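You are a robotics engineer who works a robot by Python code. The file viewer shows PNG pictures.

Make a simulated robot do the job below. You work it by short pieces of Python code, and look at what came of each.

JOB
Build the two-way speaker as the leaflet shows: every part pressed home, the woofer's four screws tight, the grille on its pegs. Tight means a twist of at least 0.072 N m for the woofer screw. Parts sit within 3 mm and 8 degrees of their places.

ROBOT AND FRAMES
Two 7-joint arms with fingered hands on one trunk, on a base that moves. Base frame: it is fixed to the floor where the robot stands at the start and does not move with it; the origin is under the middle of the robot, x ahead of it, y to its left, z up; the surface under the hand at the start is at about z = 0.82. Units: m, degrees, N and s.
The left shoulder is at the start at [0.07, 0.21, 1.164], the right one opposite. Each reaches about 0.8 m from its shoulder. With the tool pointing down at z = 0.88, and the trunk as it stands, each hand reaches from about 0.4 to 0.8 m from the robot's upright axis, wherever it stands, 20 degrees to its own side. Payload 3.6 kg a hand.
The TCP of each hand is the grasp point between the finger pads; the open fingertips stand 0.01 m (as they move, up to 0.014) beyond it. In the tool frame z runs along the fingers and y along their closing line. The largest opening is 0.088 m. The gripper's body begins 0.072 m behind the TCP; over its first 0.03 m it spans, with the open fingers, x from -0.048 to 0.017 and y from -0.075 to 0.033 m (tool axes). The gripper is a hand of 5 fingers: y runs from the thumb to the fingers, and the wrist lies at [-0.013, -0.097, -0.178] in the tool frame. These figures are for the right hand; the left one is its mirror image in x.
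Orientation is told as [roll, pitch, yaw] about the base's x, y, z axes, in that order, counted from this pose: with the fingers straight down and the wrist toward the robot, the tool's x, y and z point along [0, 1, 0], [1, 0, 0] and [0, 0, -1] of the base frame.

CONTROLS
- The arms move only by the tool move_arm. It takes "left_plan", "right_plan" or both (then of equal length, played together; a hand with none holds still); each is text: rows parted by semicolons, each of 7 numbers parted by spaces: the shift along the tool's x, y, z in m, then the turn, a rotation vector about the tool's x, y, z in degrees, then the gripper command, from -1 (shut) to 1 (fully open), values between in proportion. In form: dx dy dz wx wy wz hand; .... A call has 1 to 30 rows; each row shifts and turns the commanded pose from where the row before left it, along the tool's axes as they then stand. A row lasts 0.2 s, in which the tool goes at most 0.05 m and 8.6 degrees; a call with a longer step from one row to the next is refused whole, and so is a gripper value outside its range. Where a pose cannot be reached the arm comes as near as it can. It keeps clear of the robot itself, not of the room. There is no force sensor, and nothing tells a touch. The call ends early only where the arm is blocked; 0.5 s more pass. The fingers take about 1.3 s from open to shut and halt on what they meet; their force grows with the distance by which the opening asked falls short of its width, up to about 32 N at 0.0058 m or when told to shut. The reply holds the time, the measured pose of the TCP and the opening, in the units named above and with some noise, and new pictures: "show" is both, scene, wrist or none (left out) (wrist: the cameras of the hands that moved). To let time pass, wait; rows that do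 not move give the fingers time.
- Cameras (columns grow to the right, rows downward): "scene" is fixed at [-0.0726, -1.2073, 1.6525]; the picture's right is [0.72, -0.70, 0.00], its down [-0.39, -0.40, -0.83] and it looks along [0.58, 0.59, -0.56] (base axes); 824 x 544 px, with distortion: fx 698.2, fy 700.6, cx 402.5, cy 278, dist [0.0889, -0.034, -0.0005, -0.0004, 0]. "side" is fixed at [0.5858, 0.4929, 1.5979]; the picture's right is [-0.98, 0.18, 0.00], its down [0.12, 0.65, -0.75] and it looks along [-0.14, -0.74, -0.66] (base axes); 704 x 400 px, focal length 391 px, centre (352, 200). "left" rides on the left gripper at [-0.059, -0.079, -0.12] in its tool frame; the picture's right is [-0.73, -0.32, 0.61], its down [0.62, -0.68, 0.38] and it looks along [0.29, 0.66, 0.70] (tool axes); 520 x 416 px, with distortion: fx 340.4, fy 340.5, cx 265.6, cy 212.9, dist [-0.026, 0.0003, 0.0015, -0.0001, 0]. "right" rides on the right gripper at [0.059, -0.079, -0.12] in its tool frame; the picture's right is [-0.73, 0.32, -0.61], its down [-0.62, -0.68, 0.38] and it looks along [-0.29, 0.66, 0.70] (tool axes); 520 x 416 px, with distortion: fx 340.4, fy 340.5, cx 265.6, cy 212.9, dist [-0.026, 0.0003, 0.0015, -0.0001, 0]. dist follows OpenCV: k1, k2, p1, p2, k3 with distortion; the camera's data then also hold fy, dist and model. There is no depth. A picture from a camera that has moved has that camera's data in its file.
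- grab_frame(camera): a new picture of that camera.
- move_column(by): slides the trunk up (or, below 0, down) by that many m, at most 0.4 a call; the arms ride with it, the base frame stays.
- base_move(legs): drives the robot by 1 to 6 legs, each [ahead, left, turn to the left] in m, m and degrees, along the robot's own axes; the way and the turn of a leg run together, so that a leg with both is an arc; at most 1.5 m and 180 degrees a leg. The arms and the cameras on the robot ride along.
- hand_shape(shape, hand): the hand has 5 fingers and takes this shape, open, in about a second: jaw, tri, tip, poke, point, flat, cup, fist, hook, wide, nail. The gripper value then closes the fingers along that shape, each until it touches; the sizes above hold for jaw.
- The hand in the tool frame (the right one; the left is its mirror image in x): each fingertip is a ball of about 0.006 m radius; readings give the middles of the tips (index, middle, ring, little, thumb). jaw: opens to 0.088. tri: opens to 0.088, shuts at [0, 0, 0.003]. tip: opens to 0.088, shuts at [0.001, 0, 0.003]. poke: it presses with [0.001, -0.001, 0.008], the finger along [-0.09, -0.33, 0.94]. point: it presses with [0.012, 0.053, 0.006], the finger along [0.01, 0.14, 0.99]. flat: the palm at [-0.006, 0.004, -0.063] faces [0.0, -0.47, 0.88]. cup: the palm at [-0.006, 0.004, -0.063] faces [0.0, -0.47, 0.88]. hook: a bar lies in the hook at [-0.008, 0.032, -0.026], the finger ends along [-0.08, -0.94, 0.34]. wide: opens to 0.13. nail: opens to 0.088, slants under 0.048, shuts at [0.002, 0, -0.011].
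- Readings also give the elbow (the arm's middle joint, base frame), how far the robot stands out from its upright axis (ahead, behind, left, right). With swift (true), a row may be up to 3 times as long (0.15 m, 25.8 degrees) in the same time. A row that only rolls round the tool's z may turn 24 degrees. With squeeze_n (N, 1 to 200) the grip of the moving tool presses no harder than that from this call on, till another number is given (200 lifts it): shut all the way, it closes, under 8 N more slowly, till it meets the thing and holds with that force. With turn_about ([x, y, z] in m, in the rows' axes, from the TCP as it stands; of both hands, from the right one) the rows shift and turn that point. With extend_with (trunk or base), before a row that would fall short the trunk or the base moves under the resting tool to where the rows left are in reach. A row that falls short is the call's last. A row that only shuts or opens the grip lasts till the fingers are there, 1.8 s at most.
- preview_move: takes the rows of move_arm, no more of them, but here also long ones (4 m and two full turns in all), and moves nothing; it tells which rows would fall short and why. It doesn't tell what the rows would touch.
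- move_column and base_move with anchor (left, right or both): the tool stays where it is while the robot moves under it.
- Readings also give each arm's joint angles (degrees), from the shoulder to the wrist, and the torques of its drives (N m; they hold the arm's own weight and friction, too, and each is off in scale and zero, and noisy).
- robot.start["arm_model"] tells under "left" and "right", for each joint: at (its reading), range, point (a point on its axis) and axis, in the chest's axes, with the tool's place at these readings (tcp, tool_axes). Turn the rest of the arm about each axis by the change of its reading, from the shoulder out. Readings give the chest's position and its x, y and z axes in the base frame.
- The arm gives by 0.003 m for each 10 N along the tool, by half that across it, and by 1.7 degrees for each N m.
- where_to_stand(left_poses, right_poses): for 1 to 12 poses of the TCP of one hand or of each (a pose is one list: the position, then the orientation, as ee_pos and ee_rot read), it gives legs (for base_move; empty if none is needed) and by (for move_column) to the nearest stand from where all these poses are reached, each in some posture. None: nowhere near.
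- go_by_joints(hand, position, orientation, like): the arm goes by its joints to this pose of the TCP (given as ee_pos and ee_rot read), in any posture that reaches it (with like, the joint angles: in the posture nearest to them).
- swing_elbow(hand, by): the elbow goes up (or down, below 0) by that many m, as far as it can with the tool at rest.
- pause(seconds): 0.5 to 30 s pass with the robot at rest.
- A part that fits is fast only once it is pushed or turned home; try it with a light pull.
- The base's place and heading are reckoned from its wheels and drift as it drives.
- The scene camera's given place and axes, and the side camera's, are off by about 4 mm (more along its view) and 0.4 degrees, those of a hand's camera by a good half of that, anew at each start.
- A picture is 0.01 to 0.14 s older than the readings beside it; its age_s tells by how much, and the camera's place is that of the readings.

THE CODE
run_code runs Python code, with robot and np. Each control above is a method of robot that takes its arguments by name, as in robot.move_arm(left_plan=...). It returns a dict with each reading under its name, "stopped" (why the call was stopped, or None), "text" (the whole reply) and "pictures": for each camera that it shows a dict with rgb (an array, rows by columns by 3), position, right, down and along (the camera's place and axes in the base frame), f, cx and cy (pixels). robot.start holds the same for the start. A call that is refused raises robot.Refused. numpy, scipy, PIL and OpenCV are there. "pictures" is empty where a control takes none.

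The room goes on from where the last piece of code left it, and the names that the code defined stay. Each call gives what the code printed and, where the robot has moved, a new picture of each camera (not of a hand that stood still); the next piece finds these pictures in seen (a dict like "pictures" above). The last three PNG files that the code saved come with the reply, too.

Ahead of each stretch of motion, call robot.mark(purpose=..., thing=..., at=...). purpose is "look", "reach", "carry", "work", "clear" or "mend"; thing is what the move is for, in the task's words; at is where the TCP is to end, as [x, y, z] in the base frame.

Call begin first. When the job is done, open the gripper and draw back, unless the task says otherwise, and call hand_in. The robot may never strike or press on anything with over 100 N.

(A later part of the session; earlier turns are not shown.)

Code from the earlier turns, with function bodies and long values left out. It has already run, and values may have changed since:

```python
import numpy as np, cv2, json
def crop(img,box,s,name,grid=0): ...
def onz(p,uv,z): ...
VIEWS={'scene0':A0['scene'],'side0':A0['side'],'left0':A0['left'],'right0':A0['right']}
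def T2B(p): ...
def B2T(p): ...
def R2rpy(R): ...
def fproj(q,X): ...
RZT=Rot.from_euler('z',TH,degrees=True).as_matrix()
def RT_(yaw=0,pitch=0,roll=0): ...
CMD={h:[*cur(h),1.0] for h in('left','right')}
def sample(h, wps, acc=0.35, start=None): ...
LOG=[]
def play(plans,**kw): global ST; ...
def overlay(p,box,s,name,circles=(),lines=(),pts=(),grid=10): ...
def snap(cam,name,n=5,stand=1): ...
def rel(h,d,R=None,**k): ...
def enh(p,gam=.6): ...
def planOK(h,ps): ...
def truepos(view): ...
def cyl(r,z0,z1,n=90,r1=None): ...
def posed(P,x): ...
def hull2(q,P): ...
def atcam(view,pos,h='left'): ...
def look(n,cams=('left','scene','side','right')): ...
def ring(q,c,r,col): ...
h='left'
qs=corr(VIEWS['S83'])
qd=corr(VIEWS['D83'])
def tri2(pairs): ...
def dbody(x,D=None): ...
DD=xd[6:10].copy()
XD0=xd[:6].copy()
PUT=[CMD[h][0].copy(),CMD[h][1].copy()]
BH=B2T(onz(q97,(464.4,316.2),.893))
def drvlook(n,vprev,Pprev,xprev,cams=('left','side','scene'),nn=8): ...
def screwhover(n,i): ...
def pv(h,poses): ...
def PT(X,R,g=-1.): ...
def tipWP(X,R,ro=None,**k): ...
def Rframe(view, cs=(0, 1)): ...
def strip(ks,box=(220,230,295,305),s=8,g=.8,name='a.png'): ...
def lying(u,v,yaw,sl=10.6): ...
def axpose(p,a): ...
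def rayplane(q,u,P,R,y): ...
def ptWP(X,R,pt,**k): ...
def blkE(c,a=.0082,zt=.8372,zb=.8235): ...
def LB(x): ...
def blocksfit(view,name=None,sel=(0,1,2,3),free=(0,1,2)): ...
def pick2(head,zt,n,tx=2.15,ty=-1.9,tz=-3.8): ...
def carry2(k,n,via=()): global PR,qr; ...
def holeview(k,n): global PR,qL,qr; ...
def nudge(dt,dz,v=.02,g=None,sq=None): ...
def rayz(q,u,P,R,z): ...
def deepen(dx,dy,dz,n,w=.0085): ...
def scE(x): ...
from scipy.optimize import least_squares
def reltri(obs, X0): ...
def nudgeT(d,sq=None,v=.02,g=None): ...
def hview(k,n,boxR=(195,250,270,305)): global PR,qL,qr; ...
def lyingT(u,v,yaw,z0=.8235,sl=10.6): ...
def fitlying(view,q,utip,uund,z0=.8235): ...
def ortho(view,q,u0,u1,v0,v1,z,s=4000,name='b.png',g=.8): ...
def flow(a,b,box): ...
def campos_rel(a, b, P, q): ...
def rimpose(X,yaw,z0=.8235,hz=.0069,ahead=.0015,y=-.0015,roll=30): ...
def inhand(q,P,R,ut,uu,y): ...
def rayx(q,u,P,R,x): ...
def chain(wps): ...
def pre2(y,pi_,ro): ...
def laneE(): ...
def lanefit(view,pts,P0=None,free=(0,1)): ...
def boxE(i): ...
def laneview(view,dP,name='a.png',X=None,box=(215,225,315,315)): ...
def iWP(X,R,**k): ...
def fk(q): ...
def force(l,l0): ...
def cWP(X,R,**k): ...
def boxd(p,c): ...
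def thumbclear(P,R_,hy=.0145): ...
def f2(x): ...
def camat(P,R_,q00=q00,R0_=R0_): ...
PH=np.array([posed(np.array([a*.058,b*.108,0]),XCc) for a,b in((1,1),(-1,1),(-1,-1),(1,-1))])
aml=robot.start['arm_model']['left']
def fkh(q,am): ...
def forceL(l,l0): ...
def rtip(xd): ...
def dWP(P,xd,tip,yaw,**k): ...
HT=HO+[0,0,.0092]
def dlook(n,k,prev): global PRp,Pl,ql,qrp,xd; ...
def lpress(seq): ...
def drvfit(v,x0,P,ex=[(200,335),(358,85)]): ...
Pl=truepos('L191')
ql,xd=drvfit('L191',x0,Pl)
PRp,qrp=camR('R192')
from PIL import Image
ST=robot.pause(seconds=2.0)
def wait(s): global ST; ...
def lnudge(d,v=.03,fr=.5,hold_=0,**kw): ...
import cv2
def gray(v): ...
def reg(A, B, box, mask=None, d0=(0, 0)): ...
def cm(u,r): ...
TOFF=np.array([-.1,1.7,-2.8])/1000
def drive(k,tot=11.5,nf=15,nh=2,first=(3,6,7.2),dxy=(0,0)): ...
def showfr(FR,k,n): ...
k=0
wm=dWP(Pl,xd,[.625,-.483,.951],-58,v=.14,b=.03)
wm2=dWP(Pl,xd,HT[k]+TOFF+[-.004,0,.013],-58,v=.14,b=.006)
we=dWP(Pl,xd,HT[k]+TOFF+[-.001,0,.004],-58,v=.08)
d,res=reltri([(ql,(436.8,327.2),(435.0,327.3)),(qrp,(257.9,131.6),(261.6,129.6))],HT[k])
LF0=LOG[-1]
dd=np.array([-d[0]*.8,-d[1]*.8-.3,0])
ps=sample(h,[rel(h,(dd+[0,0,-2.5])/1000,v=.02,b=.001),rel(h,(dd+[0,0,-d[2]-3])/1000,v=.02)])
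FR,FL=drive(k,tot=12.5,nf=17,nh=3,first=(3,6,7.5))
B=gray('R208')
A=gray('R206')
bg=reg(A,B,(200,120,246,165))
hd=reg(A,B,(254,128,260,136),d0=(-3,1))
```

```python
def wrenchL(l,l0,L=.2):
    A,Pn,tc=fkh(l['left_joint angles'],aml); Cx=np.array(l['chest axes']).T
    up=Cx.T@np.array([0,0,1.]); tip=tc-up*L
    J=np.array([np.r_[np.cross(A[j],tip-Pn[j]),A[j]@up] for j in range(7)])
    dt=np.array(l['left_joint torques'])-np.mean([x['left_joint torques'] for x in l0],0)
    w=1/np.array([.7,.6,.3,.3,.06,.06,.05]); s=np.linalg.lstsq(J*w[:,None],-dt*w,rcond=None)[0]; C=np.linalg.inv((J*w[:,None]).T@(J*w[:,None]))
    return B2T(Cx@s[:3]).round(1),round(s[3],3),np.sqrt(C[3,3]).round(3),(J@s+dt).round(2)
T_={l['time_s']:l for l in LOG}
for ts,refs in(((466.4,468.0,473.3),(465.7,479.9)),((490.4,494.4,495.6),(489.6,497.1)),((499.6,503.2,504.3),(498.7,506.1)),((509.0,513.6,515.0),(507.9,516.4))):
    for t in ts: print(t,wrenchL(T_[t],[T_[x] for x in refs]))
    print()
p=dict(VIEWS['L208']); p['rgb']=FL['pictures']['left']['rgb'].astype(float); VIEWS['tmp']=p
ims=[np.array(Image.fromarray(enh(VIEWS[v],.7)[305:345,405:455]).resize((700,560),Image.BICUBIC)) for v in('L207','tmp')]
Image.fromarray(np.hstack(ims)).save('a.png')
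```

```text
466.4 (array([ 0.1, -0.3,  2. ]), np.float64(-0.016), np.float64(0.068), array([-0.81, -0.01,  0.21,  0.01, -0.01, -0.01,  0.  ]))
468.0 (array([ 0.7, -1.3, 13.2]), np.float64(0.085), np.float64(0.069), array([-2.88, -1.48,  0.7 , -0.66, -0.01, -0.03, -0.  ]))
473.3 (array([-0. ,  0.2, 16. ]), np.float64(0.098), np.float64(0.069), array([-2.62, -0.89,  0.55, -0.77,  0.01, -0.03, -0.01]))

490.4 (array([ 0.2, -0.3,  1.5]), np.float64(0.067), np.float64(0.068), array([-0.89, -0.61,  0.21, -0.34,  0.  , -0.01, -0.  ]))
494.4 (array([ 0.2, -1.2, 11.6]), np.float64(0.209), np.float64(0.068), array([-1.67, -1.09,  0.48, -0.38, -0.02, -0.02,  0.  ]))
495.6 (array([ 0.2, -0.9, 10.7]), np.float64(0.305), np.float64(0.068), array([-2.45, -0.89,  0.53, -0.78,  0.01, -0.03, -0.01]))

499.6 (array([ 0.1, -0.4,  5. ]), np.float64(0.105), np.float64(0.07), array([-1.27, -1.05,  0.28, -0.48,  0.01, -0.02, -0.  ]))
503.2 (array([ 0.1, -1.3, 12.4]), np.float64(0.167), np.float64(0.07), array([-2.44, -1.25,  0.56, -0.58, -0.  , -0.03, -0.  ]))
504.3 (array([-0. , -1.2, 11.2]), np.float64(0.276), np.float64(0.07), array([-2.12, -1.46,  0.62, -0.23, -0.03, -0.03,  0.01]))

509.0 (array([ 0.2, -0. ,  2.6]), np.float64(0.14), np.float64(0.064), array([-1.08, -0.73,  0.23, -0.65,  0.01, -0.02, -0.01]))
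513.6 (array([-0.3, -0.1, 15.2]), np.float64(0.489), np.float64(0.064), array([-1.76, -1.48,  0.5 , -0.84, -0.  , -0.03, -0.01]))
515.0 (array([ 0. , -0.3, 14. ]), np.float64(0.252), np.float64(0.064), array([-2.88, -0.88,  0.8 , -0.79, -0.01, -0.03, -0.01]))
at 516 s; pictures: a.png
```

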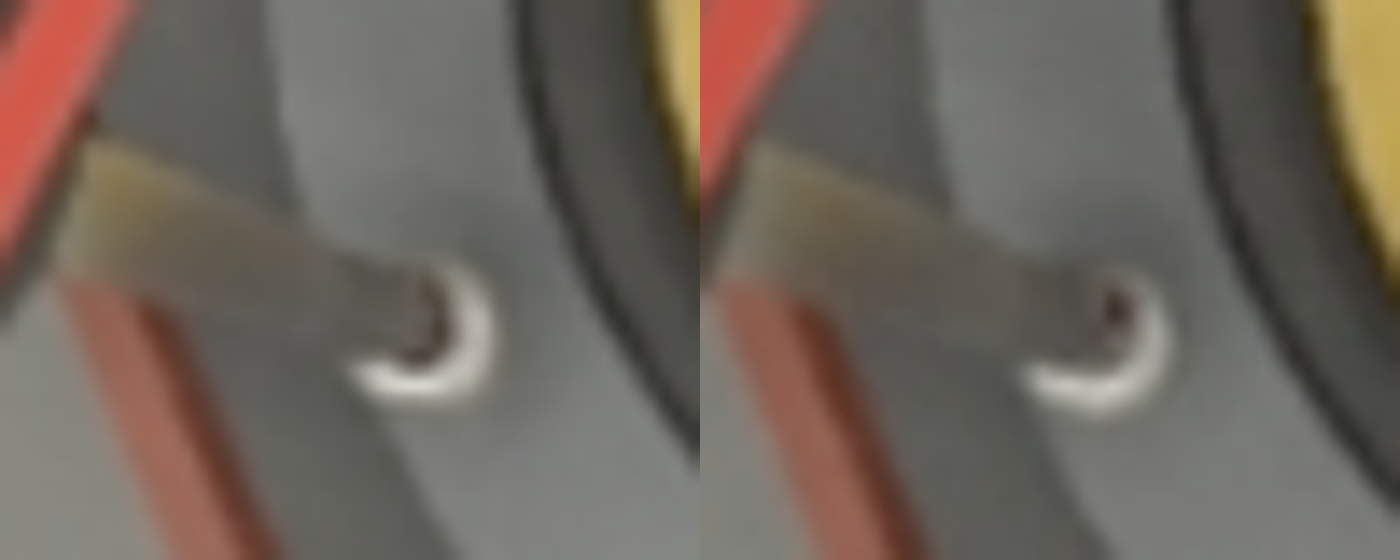

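```python
ql,xd=drvfit('L208',xd,Pl); ql,xd=drvfit('L208',xd,Pl); print(xd,rtip(xd)-TOFF,Pl)
print(PUT,BH,XD0)
look(209,('scene','side'))
try: print(B2T(tri2(qs,(474,189),qd,(173.5,150.5))))
except Exception as e: print(e)
```

```text
fit [ 0.6778 -0.482   1.1639] [ -0.3  -2.5 -53.2] [] n 213 med 0.34 sd [0.21 0.28 0.23 0.14 0.15 0.19]
fit [ 0.6778 -0.482   1.1639] [ -0.3  -2.5 -53.2] [] n 213 med 0.34 sd [0.21 0.28 0.23 0.14 0.15 0.19]
[  0.6778  -0.482    1.1639  -0.3318  -2.5401 -53.1567] [ 0.6858 -0.489   0.9443] [ 0.6877 -0.4875  1.1365]
[array([ 0.8066, -0.4081,  1.0269]), array([[ 0.1579,  0.9842,  0.0806],
       [ 0.9615, -0.1719,  0.2143],
       [ 0.2247,  0.0436, -0.9734]])] [ 0.8646 -0.2612  0.893 ] [ 0.8642 -0.2634  1.0468  0.7512 -0.1212 -0.0504]
tri2() takes 1 positional argument but 4 were given
at 516 s; pictures: none, as the robot has not moved
```

```python
x0=xd.copy(); x0[:]=[.681,-.484,1.161,0,-1,-58.5]
ql,x1=drvfit('L208',x0,Pl); ql,x1=drvfit('L208',x1,Pl); print(rtip(x1)-TOFF)
print(tri2([(qs,(474,189)),(qd,(173.5,150.5))]))
overlay(enh(VIEWS['L208'],.7),(200,180,460,380),4,'a.png',lines=[(np.vstack([hull2(ql,dbody(x1,DD)),hull2(ql,dbody(x1,DD))[:1]]),(0,255,255)),(fproj(ql,T2B(np.array([x1[:3],rtip(x1)]))),(255,255,0))])
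```

```text
fit [ 0.6808 -0.484   1.1621] [ -0.1  -0.9 -57.3] [] n 219 med 0.11 sd [0.27 0.26 0.22 0.1  0.18 0.27]
fit [ 0.6808 -0.4839  1.1621] [ -0.1  -0.9 -57.3] [] n 219 med 0.11 sd [0.27 0.26 0.22 0.1  0.18 0.27]
[ 0.6836 -0.4875  0.9423]
(array([ 0.9455, -0.2655,  1.0192]), [array([-0.7,  0.8]), array([-0.7, -0.5])])
at 516 s; pictures: a.png
```

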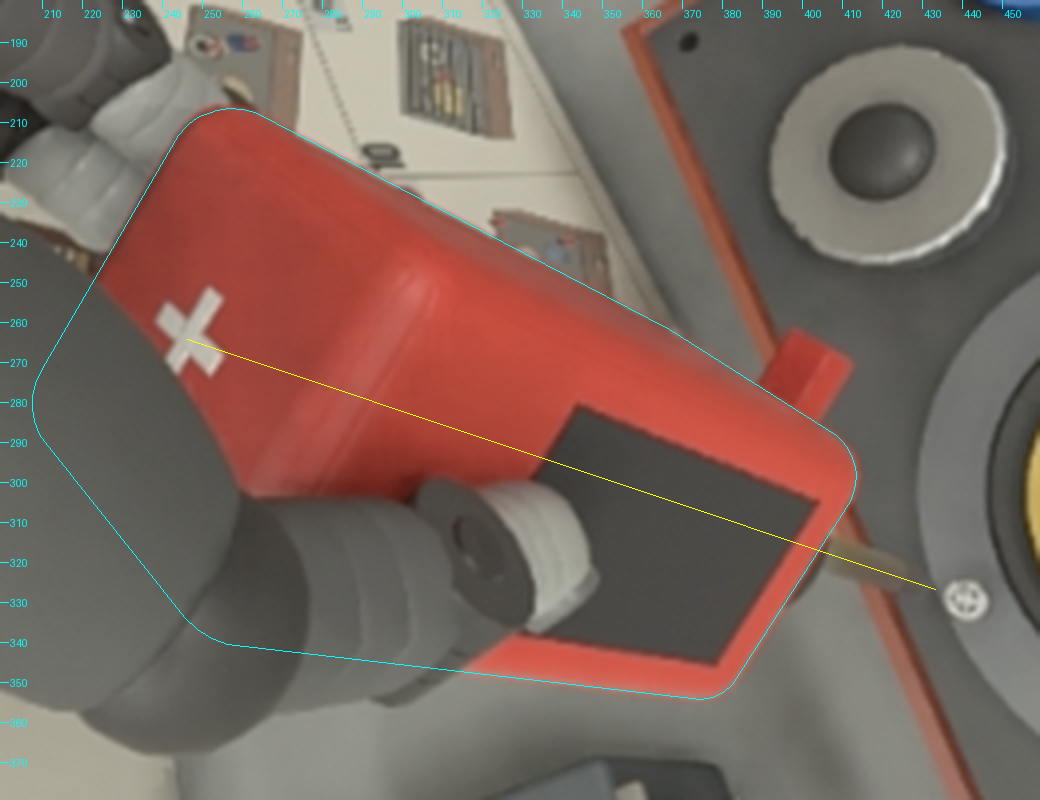

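```python
xd=x1
for yw in (22,12,0,-10):
    w1=dWP(Pl,xd,[.70,-.39,.943],-57+(yw+57)*.3,b=.04); w2=dWP(Pl,xd,[.755,-.33,.911],-57+(yw+57)*.65,b=.04); w3=dWP(Pl,xd,BH+[0,0,.011],yw,v=.15); w4=dWP(Pl,xd,BH+[0,0,-.069],yw)
    print(yw,B2T(w3['p']),R2rpy(RZT.T@w3['R']).round(1),pv(h,[(w['p'],w['R'],-1) for w in(w1,w2,w3)]),'|',pv(h,[(w['p'],w['R'],-1) for w in(w1,w2,w3,w4)]))
```

```text
22 [ 0.8669 -0.2562  1.1012] [ 4.1 -0.2 -0.5] OK | OK
12 [ 0.8678 -0.257   1.1012] [  4.1  -0.2 -10.5] OK | OK
0 [ 0.8687 -0.2583  1.1012] [  4.1  -0.2 -22.5] left hand would fall short: row 3 (row 3: the arm is stretched; short by 0.011 m and 1.0 degrees; no clear posture reaches the last pose from here; it does with | left hand would fall short: row 3, 4 (row 3: the arm is stretched; short by 0.011 m and 1.0 degrees; no clear posture reaches the last pose from here; it does w
-10 [ 0.8693 -0.2594  1.1012] [  4.1  -0.2 -32.5] left hand would fall short: row 3 (row 3: the arm is stretched; short by 0.023 m and 3.0 degrees; no clear posture reaches the last pose from here; it does with | left hand would fall short: row 3, 4 (row 3: the arm is stretched; short by 0.023 m and 3.0 degrees; no clear posture reaches the last pose from here; it does w
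at 516 s; pictures: scene, side
```

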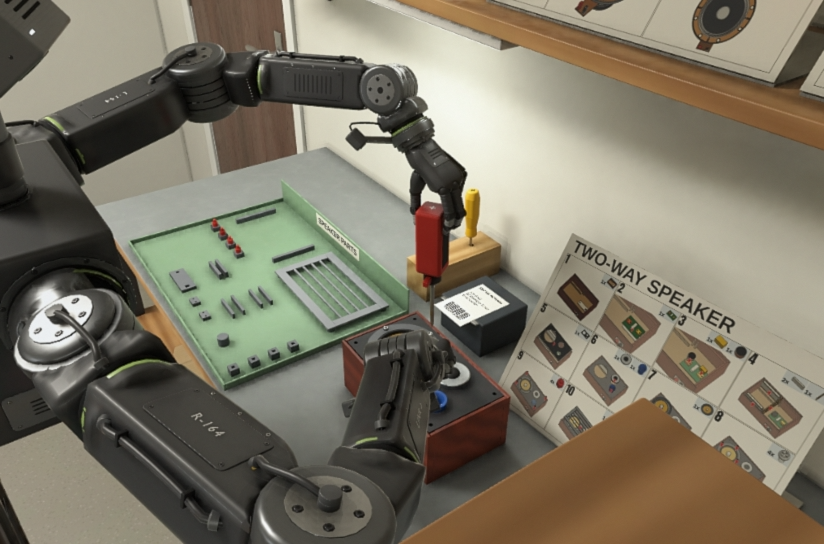

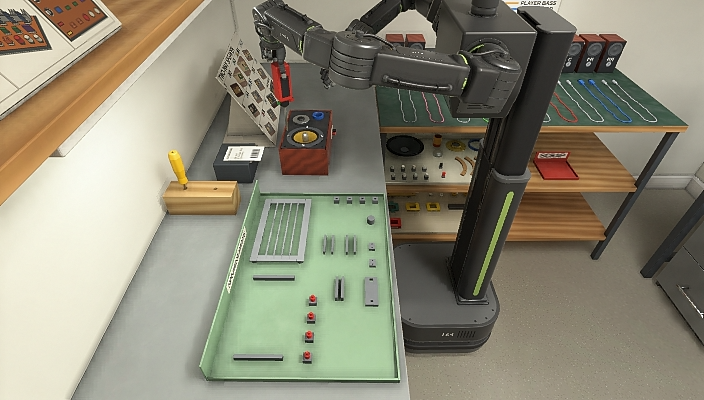

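```python
yw=19
w1=dWP(Pl,xd,[.70,-.39,.943],-57+(yw+57)*.3,b=.05); w2=dWP(Pl,xd,[.755,-.33,.914],-57+(yw+57)*.65,b=.05); w3=dWP(Pl,xd,BH+TOFF+[-.003,0,.013],yw,v=.18)
ps=sample(h,[w1,w2,w3]); print(len(ps))
if planOK(h,ps):
    robot.mark(purpose='carry',thing='power driver back to its block',at=list(w3['p']))
    play({h:ps},squeeze_n=9); print(np.array(ST['left_fingertips'])[[0,1,4]]*1000)
    Pl,ql,xd=drvlook(210,'L208',Pl,xd,cams=('left','scene','side'),nn=5)
    ql,xd=drvfit('L210',xd,Pl); print(rtip(xd)-TOFF,(rtip(xd)-TOFF-BH)*1000)
    u=fproj(ql,T2B(BH))[0].astype(int)
    overlay(enh(VIEWS['L210'],.7),(u[0]-45,u[1]-30,u[0]+25,u[1]+25),16,'a.png',lines=[ring(ql,BH,.005,(0,255,255))],pts=[(fproj(ql,T2B(rtip(xd)-TOFF))[0],(255,0,0))],grid=5)
    u=fproj(qs,T2B(BH))[0].astype(int); overlay(enh(VIEWS['S210'],.8),(u[0]-20,u[1]-25,u[0]+20,u[1]+10),18,'b.png',grid=2)
    u=fproj(qd,T2B(BH))[0].astype(int); overlay(enh(VIEWS['D210'],.8),(u[0]-20,u[1]-25,u[0]+20,u[1]+10),18,'c.png',grid=2)
```

```text
14
TEXT: ["left joints allow a turn about the tool's z of: [0.0, -20.0]"]
left t 519.8 T [ 0.8699 -0.2527  1.0977] rpy [ 3.9  0.2 -3.3] err mm [ 5.9  2.  -2.7] deg [-0.2  0.4  0.2] w 0.0335 chest 1.235 
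   q [97.9, 6.2, -110.9, 20.9, 100.9, -54.6, 11.4] 
   tq [26.11, -0.1, 2.06, -1.75, -0.1, 0.87, 0.13] stopped None
[[ -6.5  21.4   2.6]
 [  8.   17.    2.6]
 [-12.6 -28.1   2.4]]
L210 tool by cam pose [ 0.8692 -0.2544  1.0996] minus cmd [ 5.1  0.3 -0.9] [-0.14  0.42  0.05]
fit [ 0.8643 -0.2582  1.1237] [-0.4  0.2 14.4] [] n 211 med 0.14 sd [0.32 0.2  0.23 0.1  0.18 0.28]
slip [-0.29  1.8  -0.78 -0.39  0.23 -4.61] tip [ 0.8636 -0.2598  0.9047] moved [-1.   0.2 -0.8]
fit [ 0.8644 -0.2582  1.1236] [-0.4  0.3 14.3] [] n 211 med 0.13 sd [0.32 0.2  0.23 0.1  0.17 0.28]
[ 0.8637 -0.2615  0.9038] [-0.9016 -0.292  10.8433]
at 520 s; pictures: scene, left, side, a.png, b.png, c.png
```

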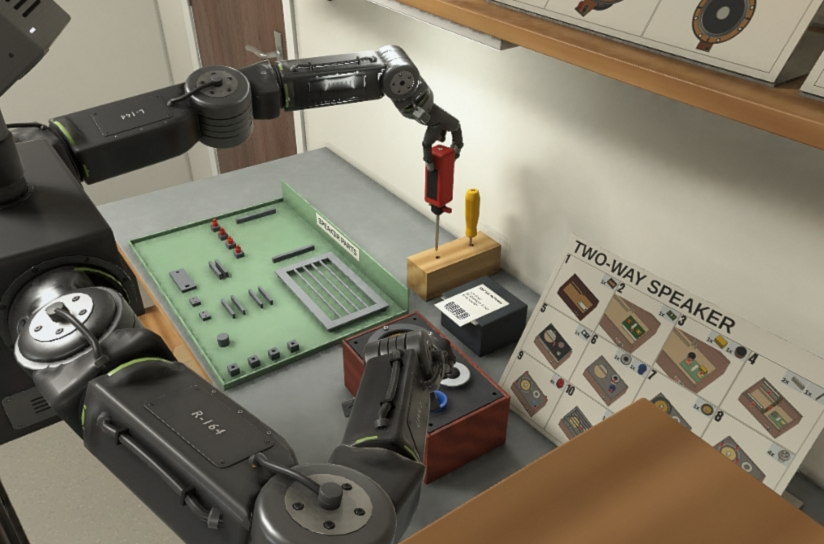

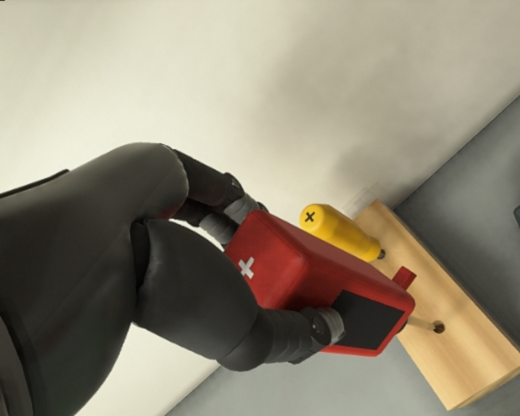

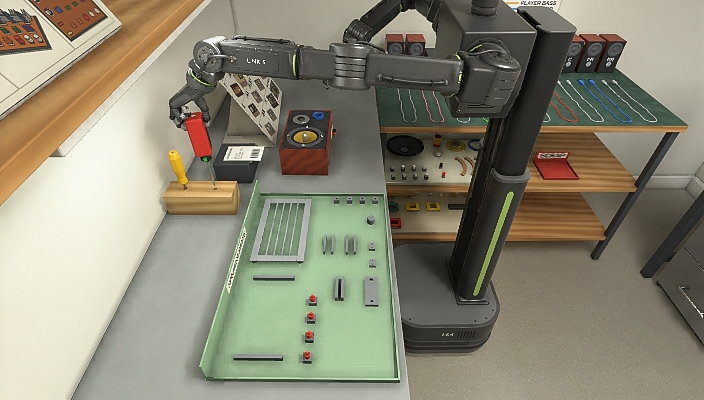

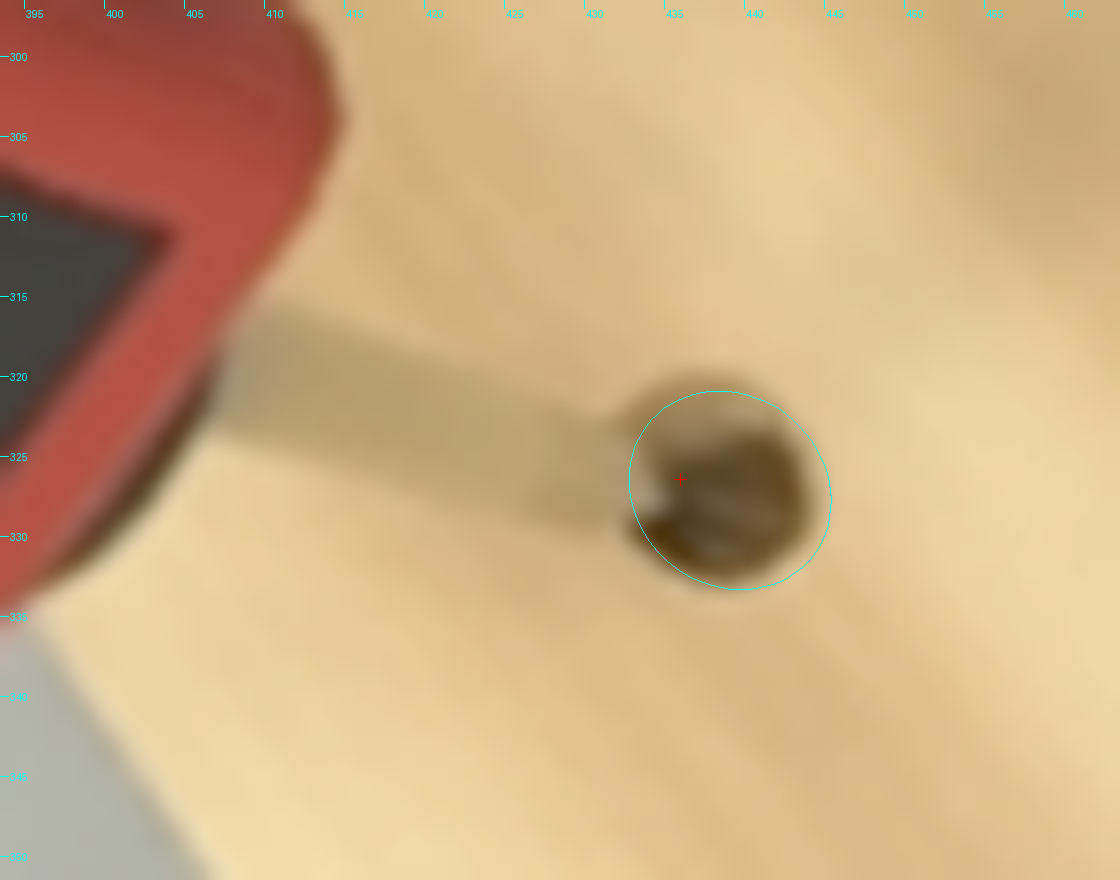

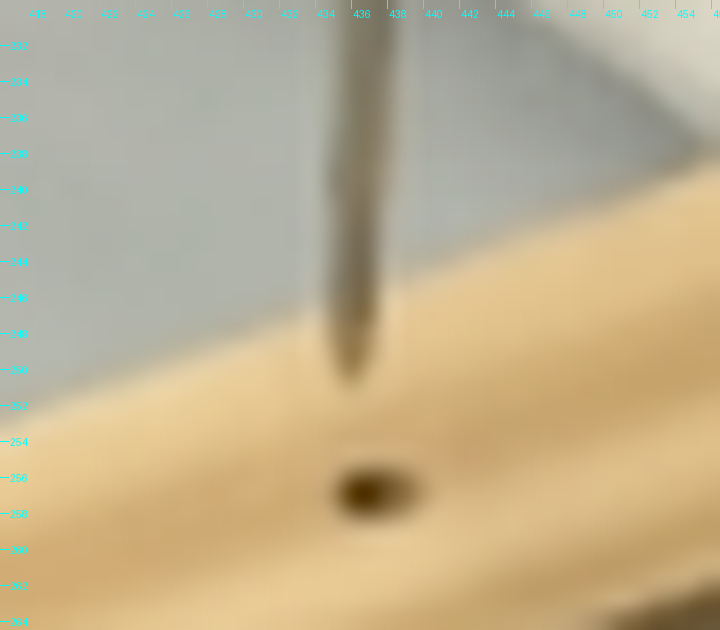

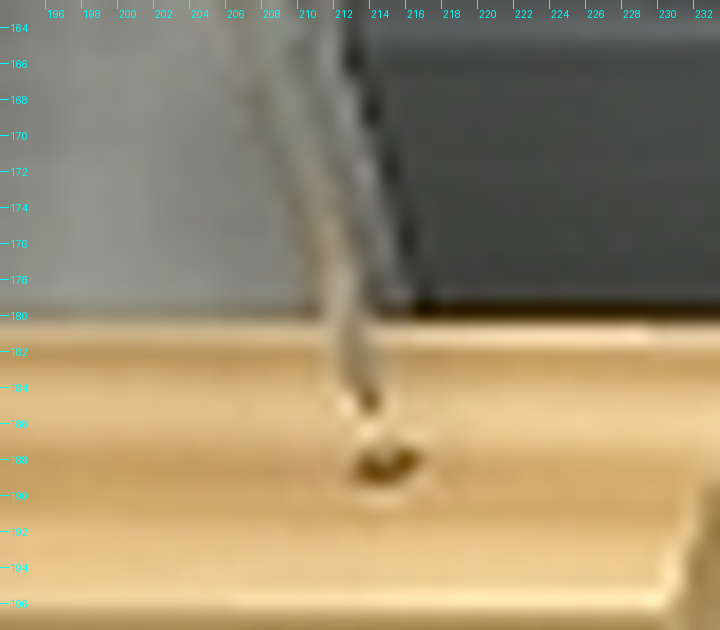

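```python
print(reltri([(ql,(438.0,326.4),(434.6,327.2)),(qs,(437.4,256.9),(436.0,250.9)),(qd,(215.0,188.0),(214.0,185.3))],BH))
```

```text
(array([-2.1037,  0.6327, 13.0605]), array([-0.3923,  0.2158,  0.5594,  0.6884,  0.6205, -0.752 ]))
at 520 s; pictures: none, as the robot has not moved
```

```python
LF0=LOG[-1]
ps=sample(h,[rel(h,np.array([1.7,-.7,-6])/1000,v=.04,b=.002),rel(h,np.array([1.7,-.7,-25])/1000,v=.05),rel(h,np.array([1.2,-1.2,-66])/1000,v=.1),rel(h,np.array([1.2,-1.2,-77])/1000,v=.04)])
if planOK(h,ps):
    robot.mark(purpose='carry',thing='power driver into its block',at=list(ps[-1][0]))
    play({h:ps}); print(forceL(LOG[-1],LF0),np.array(ST['left_fingertips'])[[0,1,4]]*1000)
    Pl,ql,xd=drvlook(211,'L210',Pl,xd,cams=('left','scene','side'),nn=4); print(xd,XD0)
```

```text
TEXT: ["left joints allow a turn about the tool's z of: [0.0, -20.0]"]
left t 522.0 T [ 0.8702 -0.2562  1.0216] rpy [ 3.9  0.2 -3.3] err mm [ 5.  -0.3 -1.8] deg [-0.2  0.4  0.2] w 0.0335 chest 1.235 
   q [90.3, 5.8, -110.0, 20.5, 97.2, -47.8, 13.2] 
   tq [26.89, 0.28, 1.61, -1.59, -0.1, 0.89, 0.1] stopped None
(array([ 0.6, -0.4, -1.1]), array([ 0.13,  0.12, -0.48,  0.38,  0.06,  0.05, -0.02])) [[ -6.5  21.4   2.6]
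 [  8.   17.    2.6]
 [-12.6 -28.1   2.4]]
L211 tool by cam pose [ 0.8707 -0.2564  1.0222] minus cmd [ 5.5 -0.5 -1.3] [-0.21  0.29 -0.05]
fit [ 0.8653 -0.261   1.0467] [-0.3  0.1 14.1] [] n 211 med 0.11 sd [0.3  0.19 0.22 0.09 0.16 0.27]
slip [-0.04 -0.11 -0.23  0.15 -0.13 -0.24] tip [ 0.8649 -0.262   0.8277] moved [ 0.4  0.5 -0.2]
[ 0.8653 -0.261   1.0467 -0.2556  0.1248 14.0997] [ 0.8642 -0.2634  1.0468  0.7512 -0.1212 -0.0504]
at 522 s; pictures: scene, left, side
```

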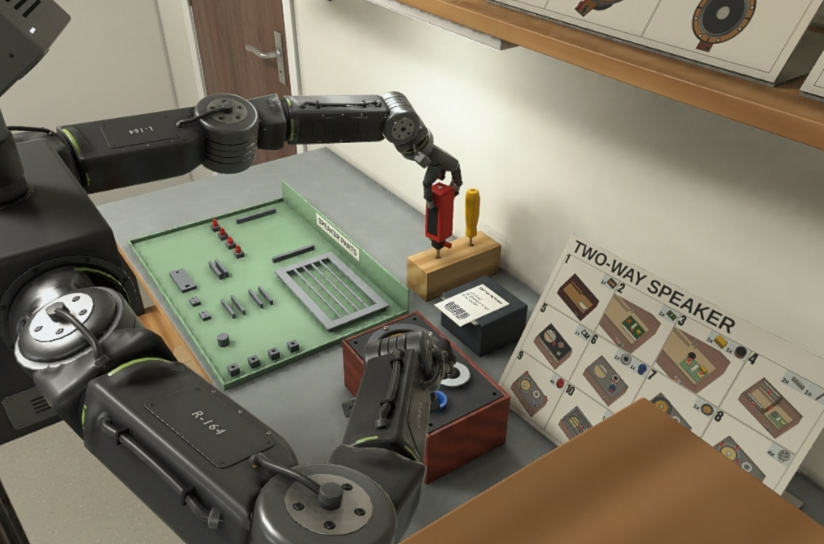

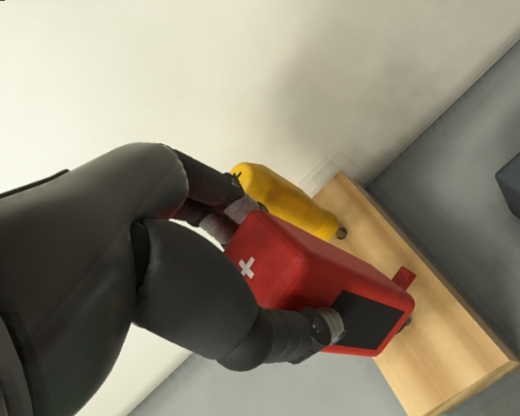

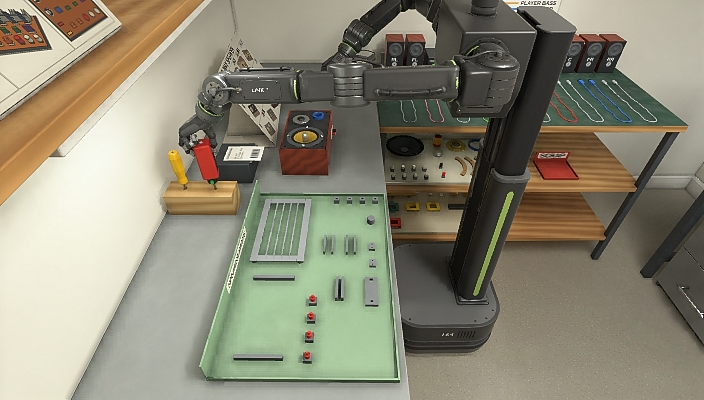

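```python
for v in ('L83','L84','L85'):
    P=truepos(v); q=atcam(v,P); print(v,P,R2rpy(RZT.T@VIEWS[v]['cmd'][1]).round(0),[fproj(q,T2B([.57,y,.85]))[0].round(0) for y in (.198,.1521,.1064,.0616)])
Image.fromarray(np.hstack([enh(VIEWS[v],.8) for v in('L83','L84','L85')])).save('a.png')
snap('side','D212',n=8); snap('scene','S212',n=8)
crop(enh(VIEWS['D212'],.9),(285,285,335,370),12,'b.png',5); crop(enh(VIEWS['S212'],.9),(200,210,255,265),16,'c.png',5)
```

```text
L83 [0.4781 0.1574 0.9173] [ 0.  0. -5.] [array([242., 244.]), array([283., 204.]), array([327., 161.]), array([374., 115.])]
L84 [0.4742 0.1622 0.8734] [ 0.  0. -5.] [array([204., 216.]), array([248., 170.]), array([297., 119.]), array([348.,  66.])]
L85 [0.4758 0.1627 0.8992] [ 0.  0. -5.] [array([230., 229.]), array([273., 187.]), array([318., 141.]), array([367.,  92.])]
at 522 s; pictures: a.png, b.png, c.png
```

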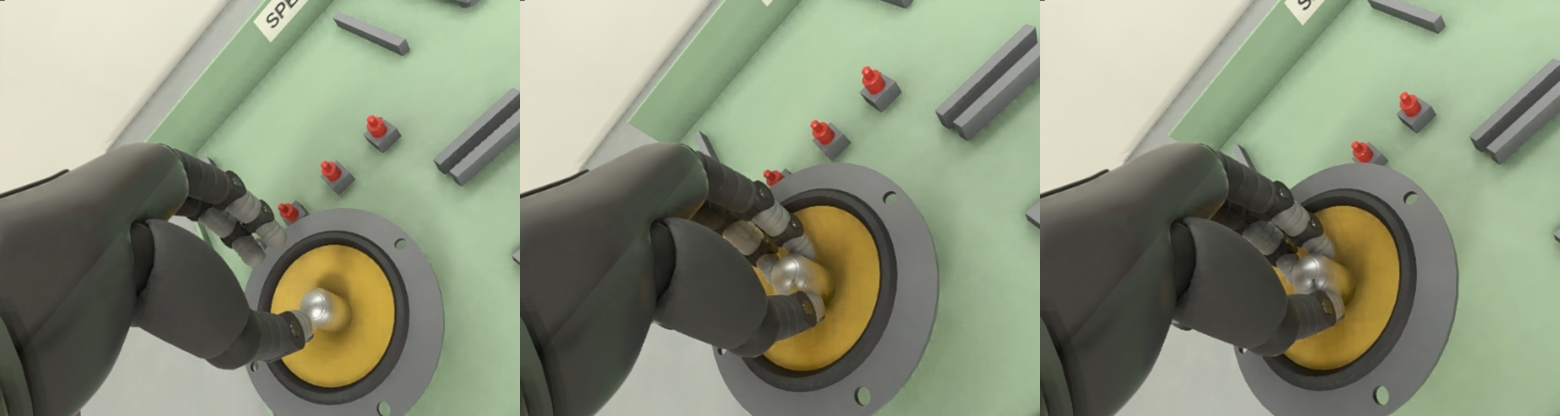

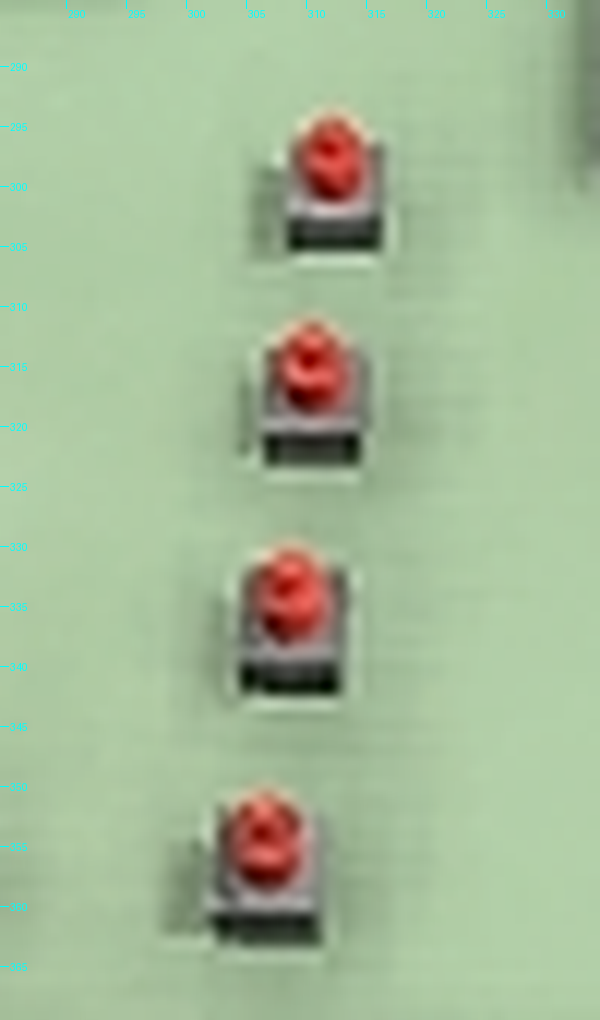

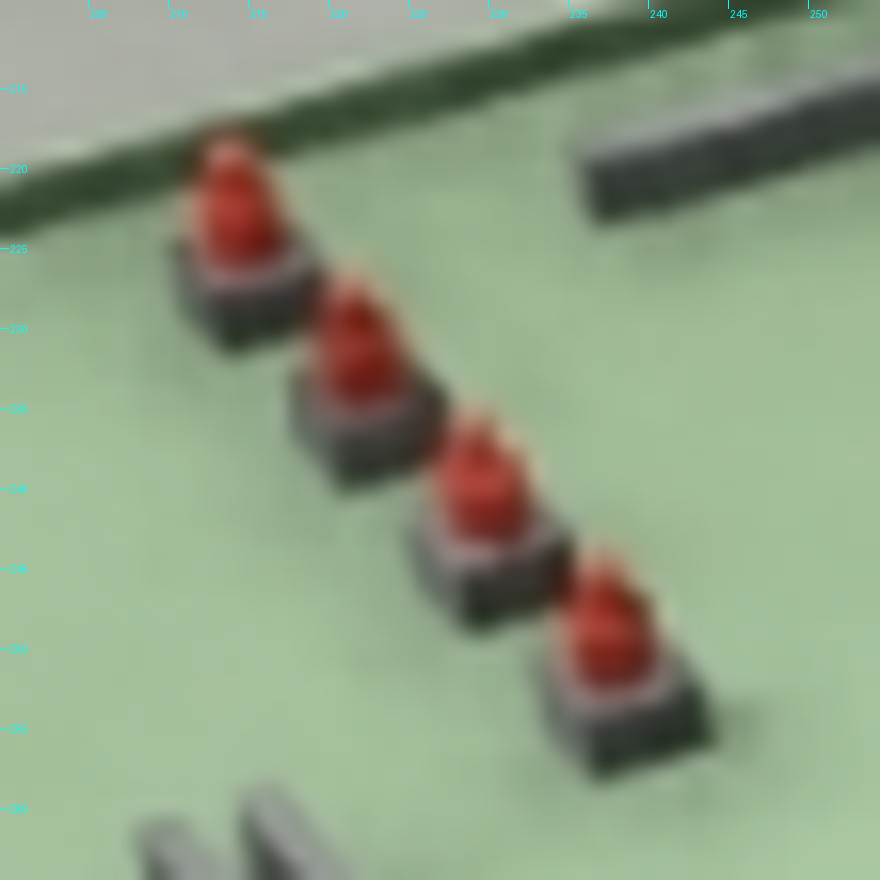

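```python
print([v for v in VIEWS if v[0]=='D'][:60])
ims=[]
for v,c in(('L83',(378,128)),('L84',(356,84)),('L85',(372,108))):
    crop(enh(VIEWS[v],.8),(c[0]-18,c[1]-24,c[0]+28,c[1]+30),10,'t.png',5); ims.append(np.array(Image.open('t.png').convert('RGB')))
Image.fromarray(np.hstack(ims)).save('a.png')
```

```text
['D25', 'D34', 'D35', 'D38', 'D39', 'D51', 'D62', 'D63', 'D64', 'D65', 'D66', 'D69', 'D70', 'D71', 'D72', 'D75', 'D77', 'D78', 'D82', 'D83', 'D84', 'D86', 'D87', 'D88', 'D92', 'D93', 'D94', 'D95', 'D97', 'D98', 'D99', 'D100', 'D101', 'D102', 'D110', 'D112', 'D113', 'D124', 'D131', 'D171', 'D193', 'D209', 'D210', 'D211', 'D212']
at 522 s; pictures: t.png, a.png
```

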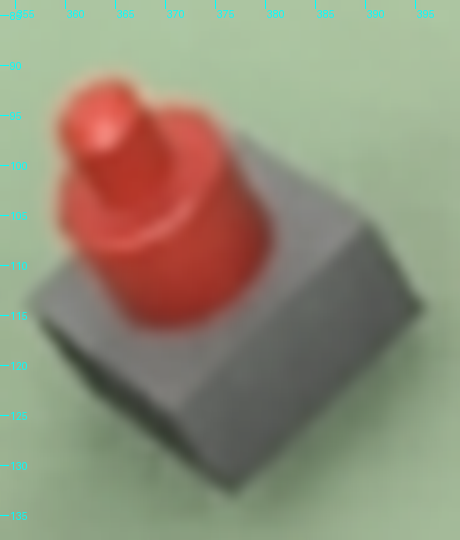

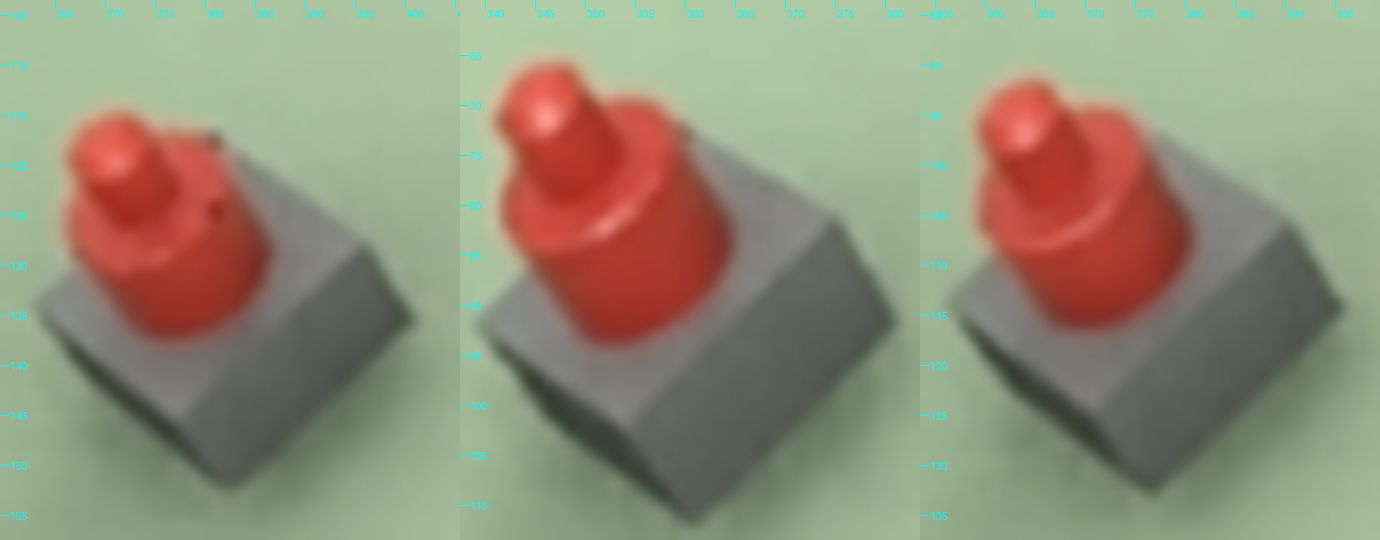

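```python
def pegparts(x,D):
    rb,hb,rs,hs,rl,hl=D
    th=np.radians([0,30,60,80]); cap=np.vstack([cyl(rs-.002+.002*np.cos(t),hb+hs-.002+.002*np.sin(t),hb+hs-.002+.002*np.sin(t),20)[:20] for t in th])
    P=[cyl(rb,0,hb,32),np.vstack([cyl(rs,hb,hb,20)[:20],cap])]
    if hl>0: P.append(np.vstack([cyl(rl,0,-hl+.001,20),cyl(rl-.0008,-hl,-hl,20)[:20]]))
    return [posed(p,x) for p in P]
def sdpoly(H,U):
    E=np.roll(H,-1,0)-H; L=np.linalg.norm(E,axis=1); ok=L>1e-9; H,E,L=H[ok],E[ok],L[ok]
    s=np.sign(np.sum(H[:,0]*E[:,1]-H[:,1]*E[:,0])); N=s*np.c_[E[:,1],-E[:,0]]/L[:,None]
    return ((U[:,None,:]-H[None])*N[None]).sum(2).max(1)
def redness(v):
    im=VIEWS[v]['rgb'].astype(float); return im[...,0]-np.maximum(im[...,1],im[...,2]),im
def pegfit(items,x0,D0,free,prior={},name=None,verbose=True,pad=3.5):
    x=np.r_[x0[:6],D0].astype(float); sc=np.array([.001]*3+[1]*3+[.001]*6); free=list(free)
    for it in range(3):
        data=[]
        for v,q,mask in items:
            rd,im=redness(v); Hs=[hull2(q,p) for p in pegparts(x,x[6:])]; A=np.vstack(Hs); lo=np.maximum(A.min(0)-8,0).astype(int); hi=np.minimum(A.max(0)+8,[im.shape[1]-1,im.shape[0]-1]).astype(int)
            yy,xx=np.mgrid[lo[1]:hi[1],lo[0]:hi[0]]; U=np.c_[xx.ravel(),yy.ravel()].astype(float); sd=np.min([sdpoly(H,U) for H in Hs],0); ok=np.abs(sd)<(pad if it else pad+2)
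            if callable(mask): ok&=mask(U)
            else:
                for poly in mask: ok&=sdpoly(np.array(poly,float),U)>1
            r_=rd[lo[1]:hi[1],lo[0]:hi[0]]; loc=cv2.dilate(cv2.GaussianBlur(r_,(0,0),.8),np.ones((5,5)))
            loc=np.maximum(loc,.6*np.percentile(r_,95)); a=np.clip((r_-4)/(loc-4),0,1).ravel()
            data.append((q,U[ok],a[ok]))
        def f(y):
            z=x.copy(); z[free]=y; R_=[]
            for q,U,a in data:
                sd=np.min([sdpoly(hull2(q,p),U) for p in pegparts(z,z[6:])],0); R_.append(1/(1+np.exp(sd/.55))-a)
            R_.append(np.array([(z[i]-m)/s_*.3 for i,(m,s_) in prior.items()])); return np.concatenate(R_)
        def jac(y): return np.array([(f(y+e)-f(y-e))/(2*e.sum()) for e in np.diag(sc[free]*.05)]).T
        s=least_squares(f,x[free],jac=jac,x_scale=sc[free],loss='soft_l1',f_scale=.2,max_nfev=15); x[free]=s.x
    if verbose: print('peg',np.round(x[:3],4),np.round(x[3:6],1),np.round(x[6:]*1000,1),'rms',np.sqrt(np.mean(f(s.x)**2)).round(3),'sd',np.round(np.sqrt(np.diag(np.linalg.pinv(s.jac.T@s.jac)))*.3/sc[free],2))
    if name:
        ims=[]
        for v,q,mask in items:
            Hs=[hull2(q,p) for p in pegparts(x,x[6:])]; A=np.vstack(Hs); c=A.mean(0).astype(int); w=int(np.abs(A-c).max()+12)
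            overlay(enh(VIEWS[v],.7),(c[0]-w,c[1]-w,c[0]+w,c[1]+w),(900 if len(items)==1 else 1400/len(items))/(2*w),name,lines=[(np.vstack([H,H[:1]]),(0,255,255)) for H in Hs],grid=5); ims.append(np.array(Image.open(name).convert('RGB').resize((900,900) if len(items)==1 else (1400//len(items),)*2)))
        Image.fromarray(np.hstack(ims)).save(name)
    return x
it_=[(v,atcam(v,truepos(v)),[]) for v in('L83','L84','L85')]
xp=pegfit(it_,[.570,.0616,.835,0,0,0],[.006,.009,.003,.008,.003,0],[0,1,2,6,7,8,9],name='a.png')
for I in it_: pegfit([I],xp,xp[6:],[0,1,6,7,8,9])
```

```text
peg [0.5735 0.0638 0.8301] [0. 0. 0.] [ 5.7 10.3  2.8  7.9  3.   0. ] rms 0.094 sd [0.58 0.15 0.59 0.05 0.21 0.1  0.24]
peg [0.5733 0.064  0.8301] [0. 0. 0.] [ 5.7 10.2  2.9  7.7  3.   0. ] rms 0.071 sd [0.19 0.08 0.09 0.4  0.22 0.47]
peg [0.5732 0.0636 0.8301] [0. 0. 0.] [ 5.7 10.2  2.8  8.1  3.   0. ] rms 0.07 sd [0.17 0.07 0.07 0.27 0.12 0.28]
peg [0.574  0.0638 0.8301] [0. 0. 0.] [ 5.7 10.2  2.9  7.9  3.   0. ] rms 0.074 sd [0.18 0.07 0.08 0.34 0.16 0.36]
at 522 s; pictures: a.png
```

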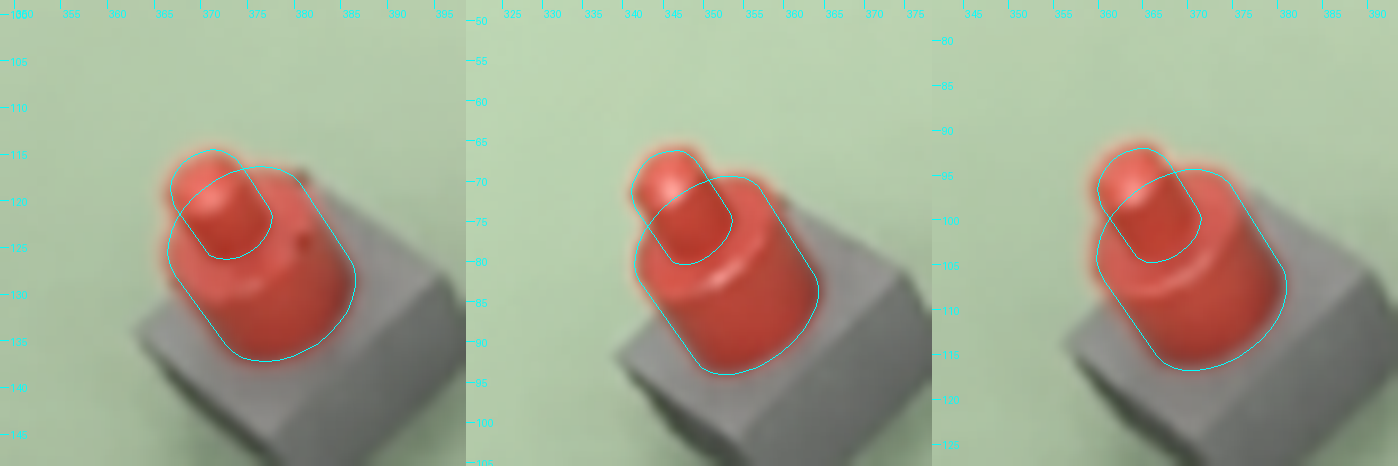

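```python
PD=np.array([.0058,.010,.0029,.008,.0029,0])
def redc(v,u,w=6):
    rd,im=redness(v); x0,y0=int(round(u[0]))-w,int(round(u[1]))-w; a=np.clip(rd[y0:y0+2*w+1,x0:x0+2*w+1]-10,0,None); yy,xx=np.mgrid[y0:y0+2*w+1,x0:x0+2*w+1]
    return np.array([(a*xx).sum(),(a*yy).sum()])/a.sum()
So=[v for v in VIEWS if v[0]=='S' and v[1:].isdigit() and 60<int(v[1:])<112]; print(So)
PG=[]
for y in (.0616,.1064,.1521,.198):
    X=np.array([.570,y,.842]); uo=redc('D97',redc('D97',fproj(qd,T2B(X))[0]),5); un=redc('D212',redc('D212',uo+[0,3]),5)
    Xo=B2T(onz(qd,uo,.842)); Xn=B2T(onz(qd,un,.842)); us=redc('S212',redc('S212',fproj(qs,T2B(Xn))[0],4),4)
    print(Xo,Xn,(Xn-Xo)*1000,tri2([(qd,un),(qs,us)])); PG.append(Xn)
PG=np.array(PG)
```

```text
['S62', 'S63', 'S64', 'S65', 'S66', 'S69', 'S70', 'S75', 'S77', 'S78', 'S79', 'S80', 'S81', 'S82', 'S83', 'S86', 'S92', 'S94', 'S97', 'S98', 'S102', 'S107', 'S110']
[0.5697 0.0619 0.842 ] [0.5689 0.068  0.842 ] [-0.8904  6.0794  0.    ] (array([0.5686, 0.0683, 0.8424]), [array([0.1, 0. ]), array([ 0.1, -0. ])])
[0.5695 0.1069 0.842 ] [0.5694 0.1127 0.842 ] [-0.1354  5.8469  0.    ] (array([0.5693, 0.1129, 0.8423]), [array([0., 0.]), array([ 0., -0.])])
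[0.5694 0.1518 0.842 ] [0.5695 0.1576 0.842 ] [0.0502 5.8045 0.    ] (array([0.5696, 0.1576, 0.8421]), [array([-0.1, -0. ]), array([-0.1,  0. ])])
[0.5693 0.1966 0.842 ] [0.5704 0.2025 0.842 ] [1.1116 5.835  0.    ] (array([0.5702, 0.2027, 0.8424]), [array([0., 0.]), array([ 0., -0.])])
at 522 s; pictures: none, as the robot has not moved
```

```python
print(PH)
def chk(P,R,via=None):
    poses=[(T2B([.70,-.2,1.08]),RT_(-3,0,4),0)]+([] if via is None else [(T2B(via),R,0)])+[(T2B(np.array(P)+[0,0,.04]),R,0),(T2B(P),R,0)]
    return pv(h,poses)[:70]
for roll in (0,8):
    for i,P in enumerate(PH):
        print('hole',i,roll,[(yw,chk([P[0],P[1],.922],RT_(yw,0,roll))[:2]) for yw in (10,-10,-25,-40,-55)])
    for i in (0,3):
        print('peg',i,roll,[(yw,chk([PG[i][0],PG[i][1],.845],RT_(yw,0,roll))[:2]) for yw in (-25,-10,10,25,45)])
```

```text
[[ 0.6877 -0.4319  0.9187]
 [ 0.5717 -0.4297  0.9187]
 [ 0.5675 -0.6457  0.9187]
 [ 0.6835 -0.6479  0.9187]]
hole 0 0 [(10, 'OK'), (-10, 'OK'), (-25, 'OK'), (-40, 'OK'), (-55, 'OK')]
hole 1 0 [(10, 'OK'), (-10, 'OK'), (-25, 'OK'), (-40, 'OK'), (-55, 'OK')]
hole 2 0 [(10, 'le'), (-10, 'le'), (-25, 'OK'), (-40, 'OK'), (-55, 'OK')]
hole 3 0 [(10, 'le'), (-10, 'le'), (-25, 'OK'), (-40, 'OK'), (-55, 'OK')]
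peg 0 0 [(-25, 'OK'), (-10, 'OK'), (10, 'OK'), (25, 'OK'), (45, 'OK')]
peg 3 0 [(-25, 'le'), (-10, 'OK'), (10, 'OK'), (25, 'OK'), (45, 'OK')]
hole 0 8 [(10, 'OK'), (-10, 'OK'), (-25, 'OK'), (-40, 'OK'), (-55, 'OK')]
hole 1 8 [(10, 'OK'), (-10, 'OK'), (-25, 'OK'), (-40, 'OK'), (-55, 'OK')]
hole 2 8 [(10, 'le'), (-10, 'le'), (-25, 'le'), (-40, 'OK'), (-55, 'OK')]
hole 3 8 [(10, 'le'), (-10, 'le'), (-25, 'le'), (-40, 'OK'), (-55, 'OK')]
peg 0 8 [(-25, 'OK'), (-10, 'OK'), (10, 'OK'), (25, 'OK'), (45, 'OK')]
peg 3 8 [(-25, 'OK'), (-10, 'OK'), (10, 'OK'), (25, 'OK'), (45, 'OK')]
at 522 s; pictures: scene, side
```

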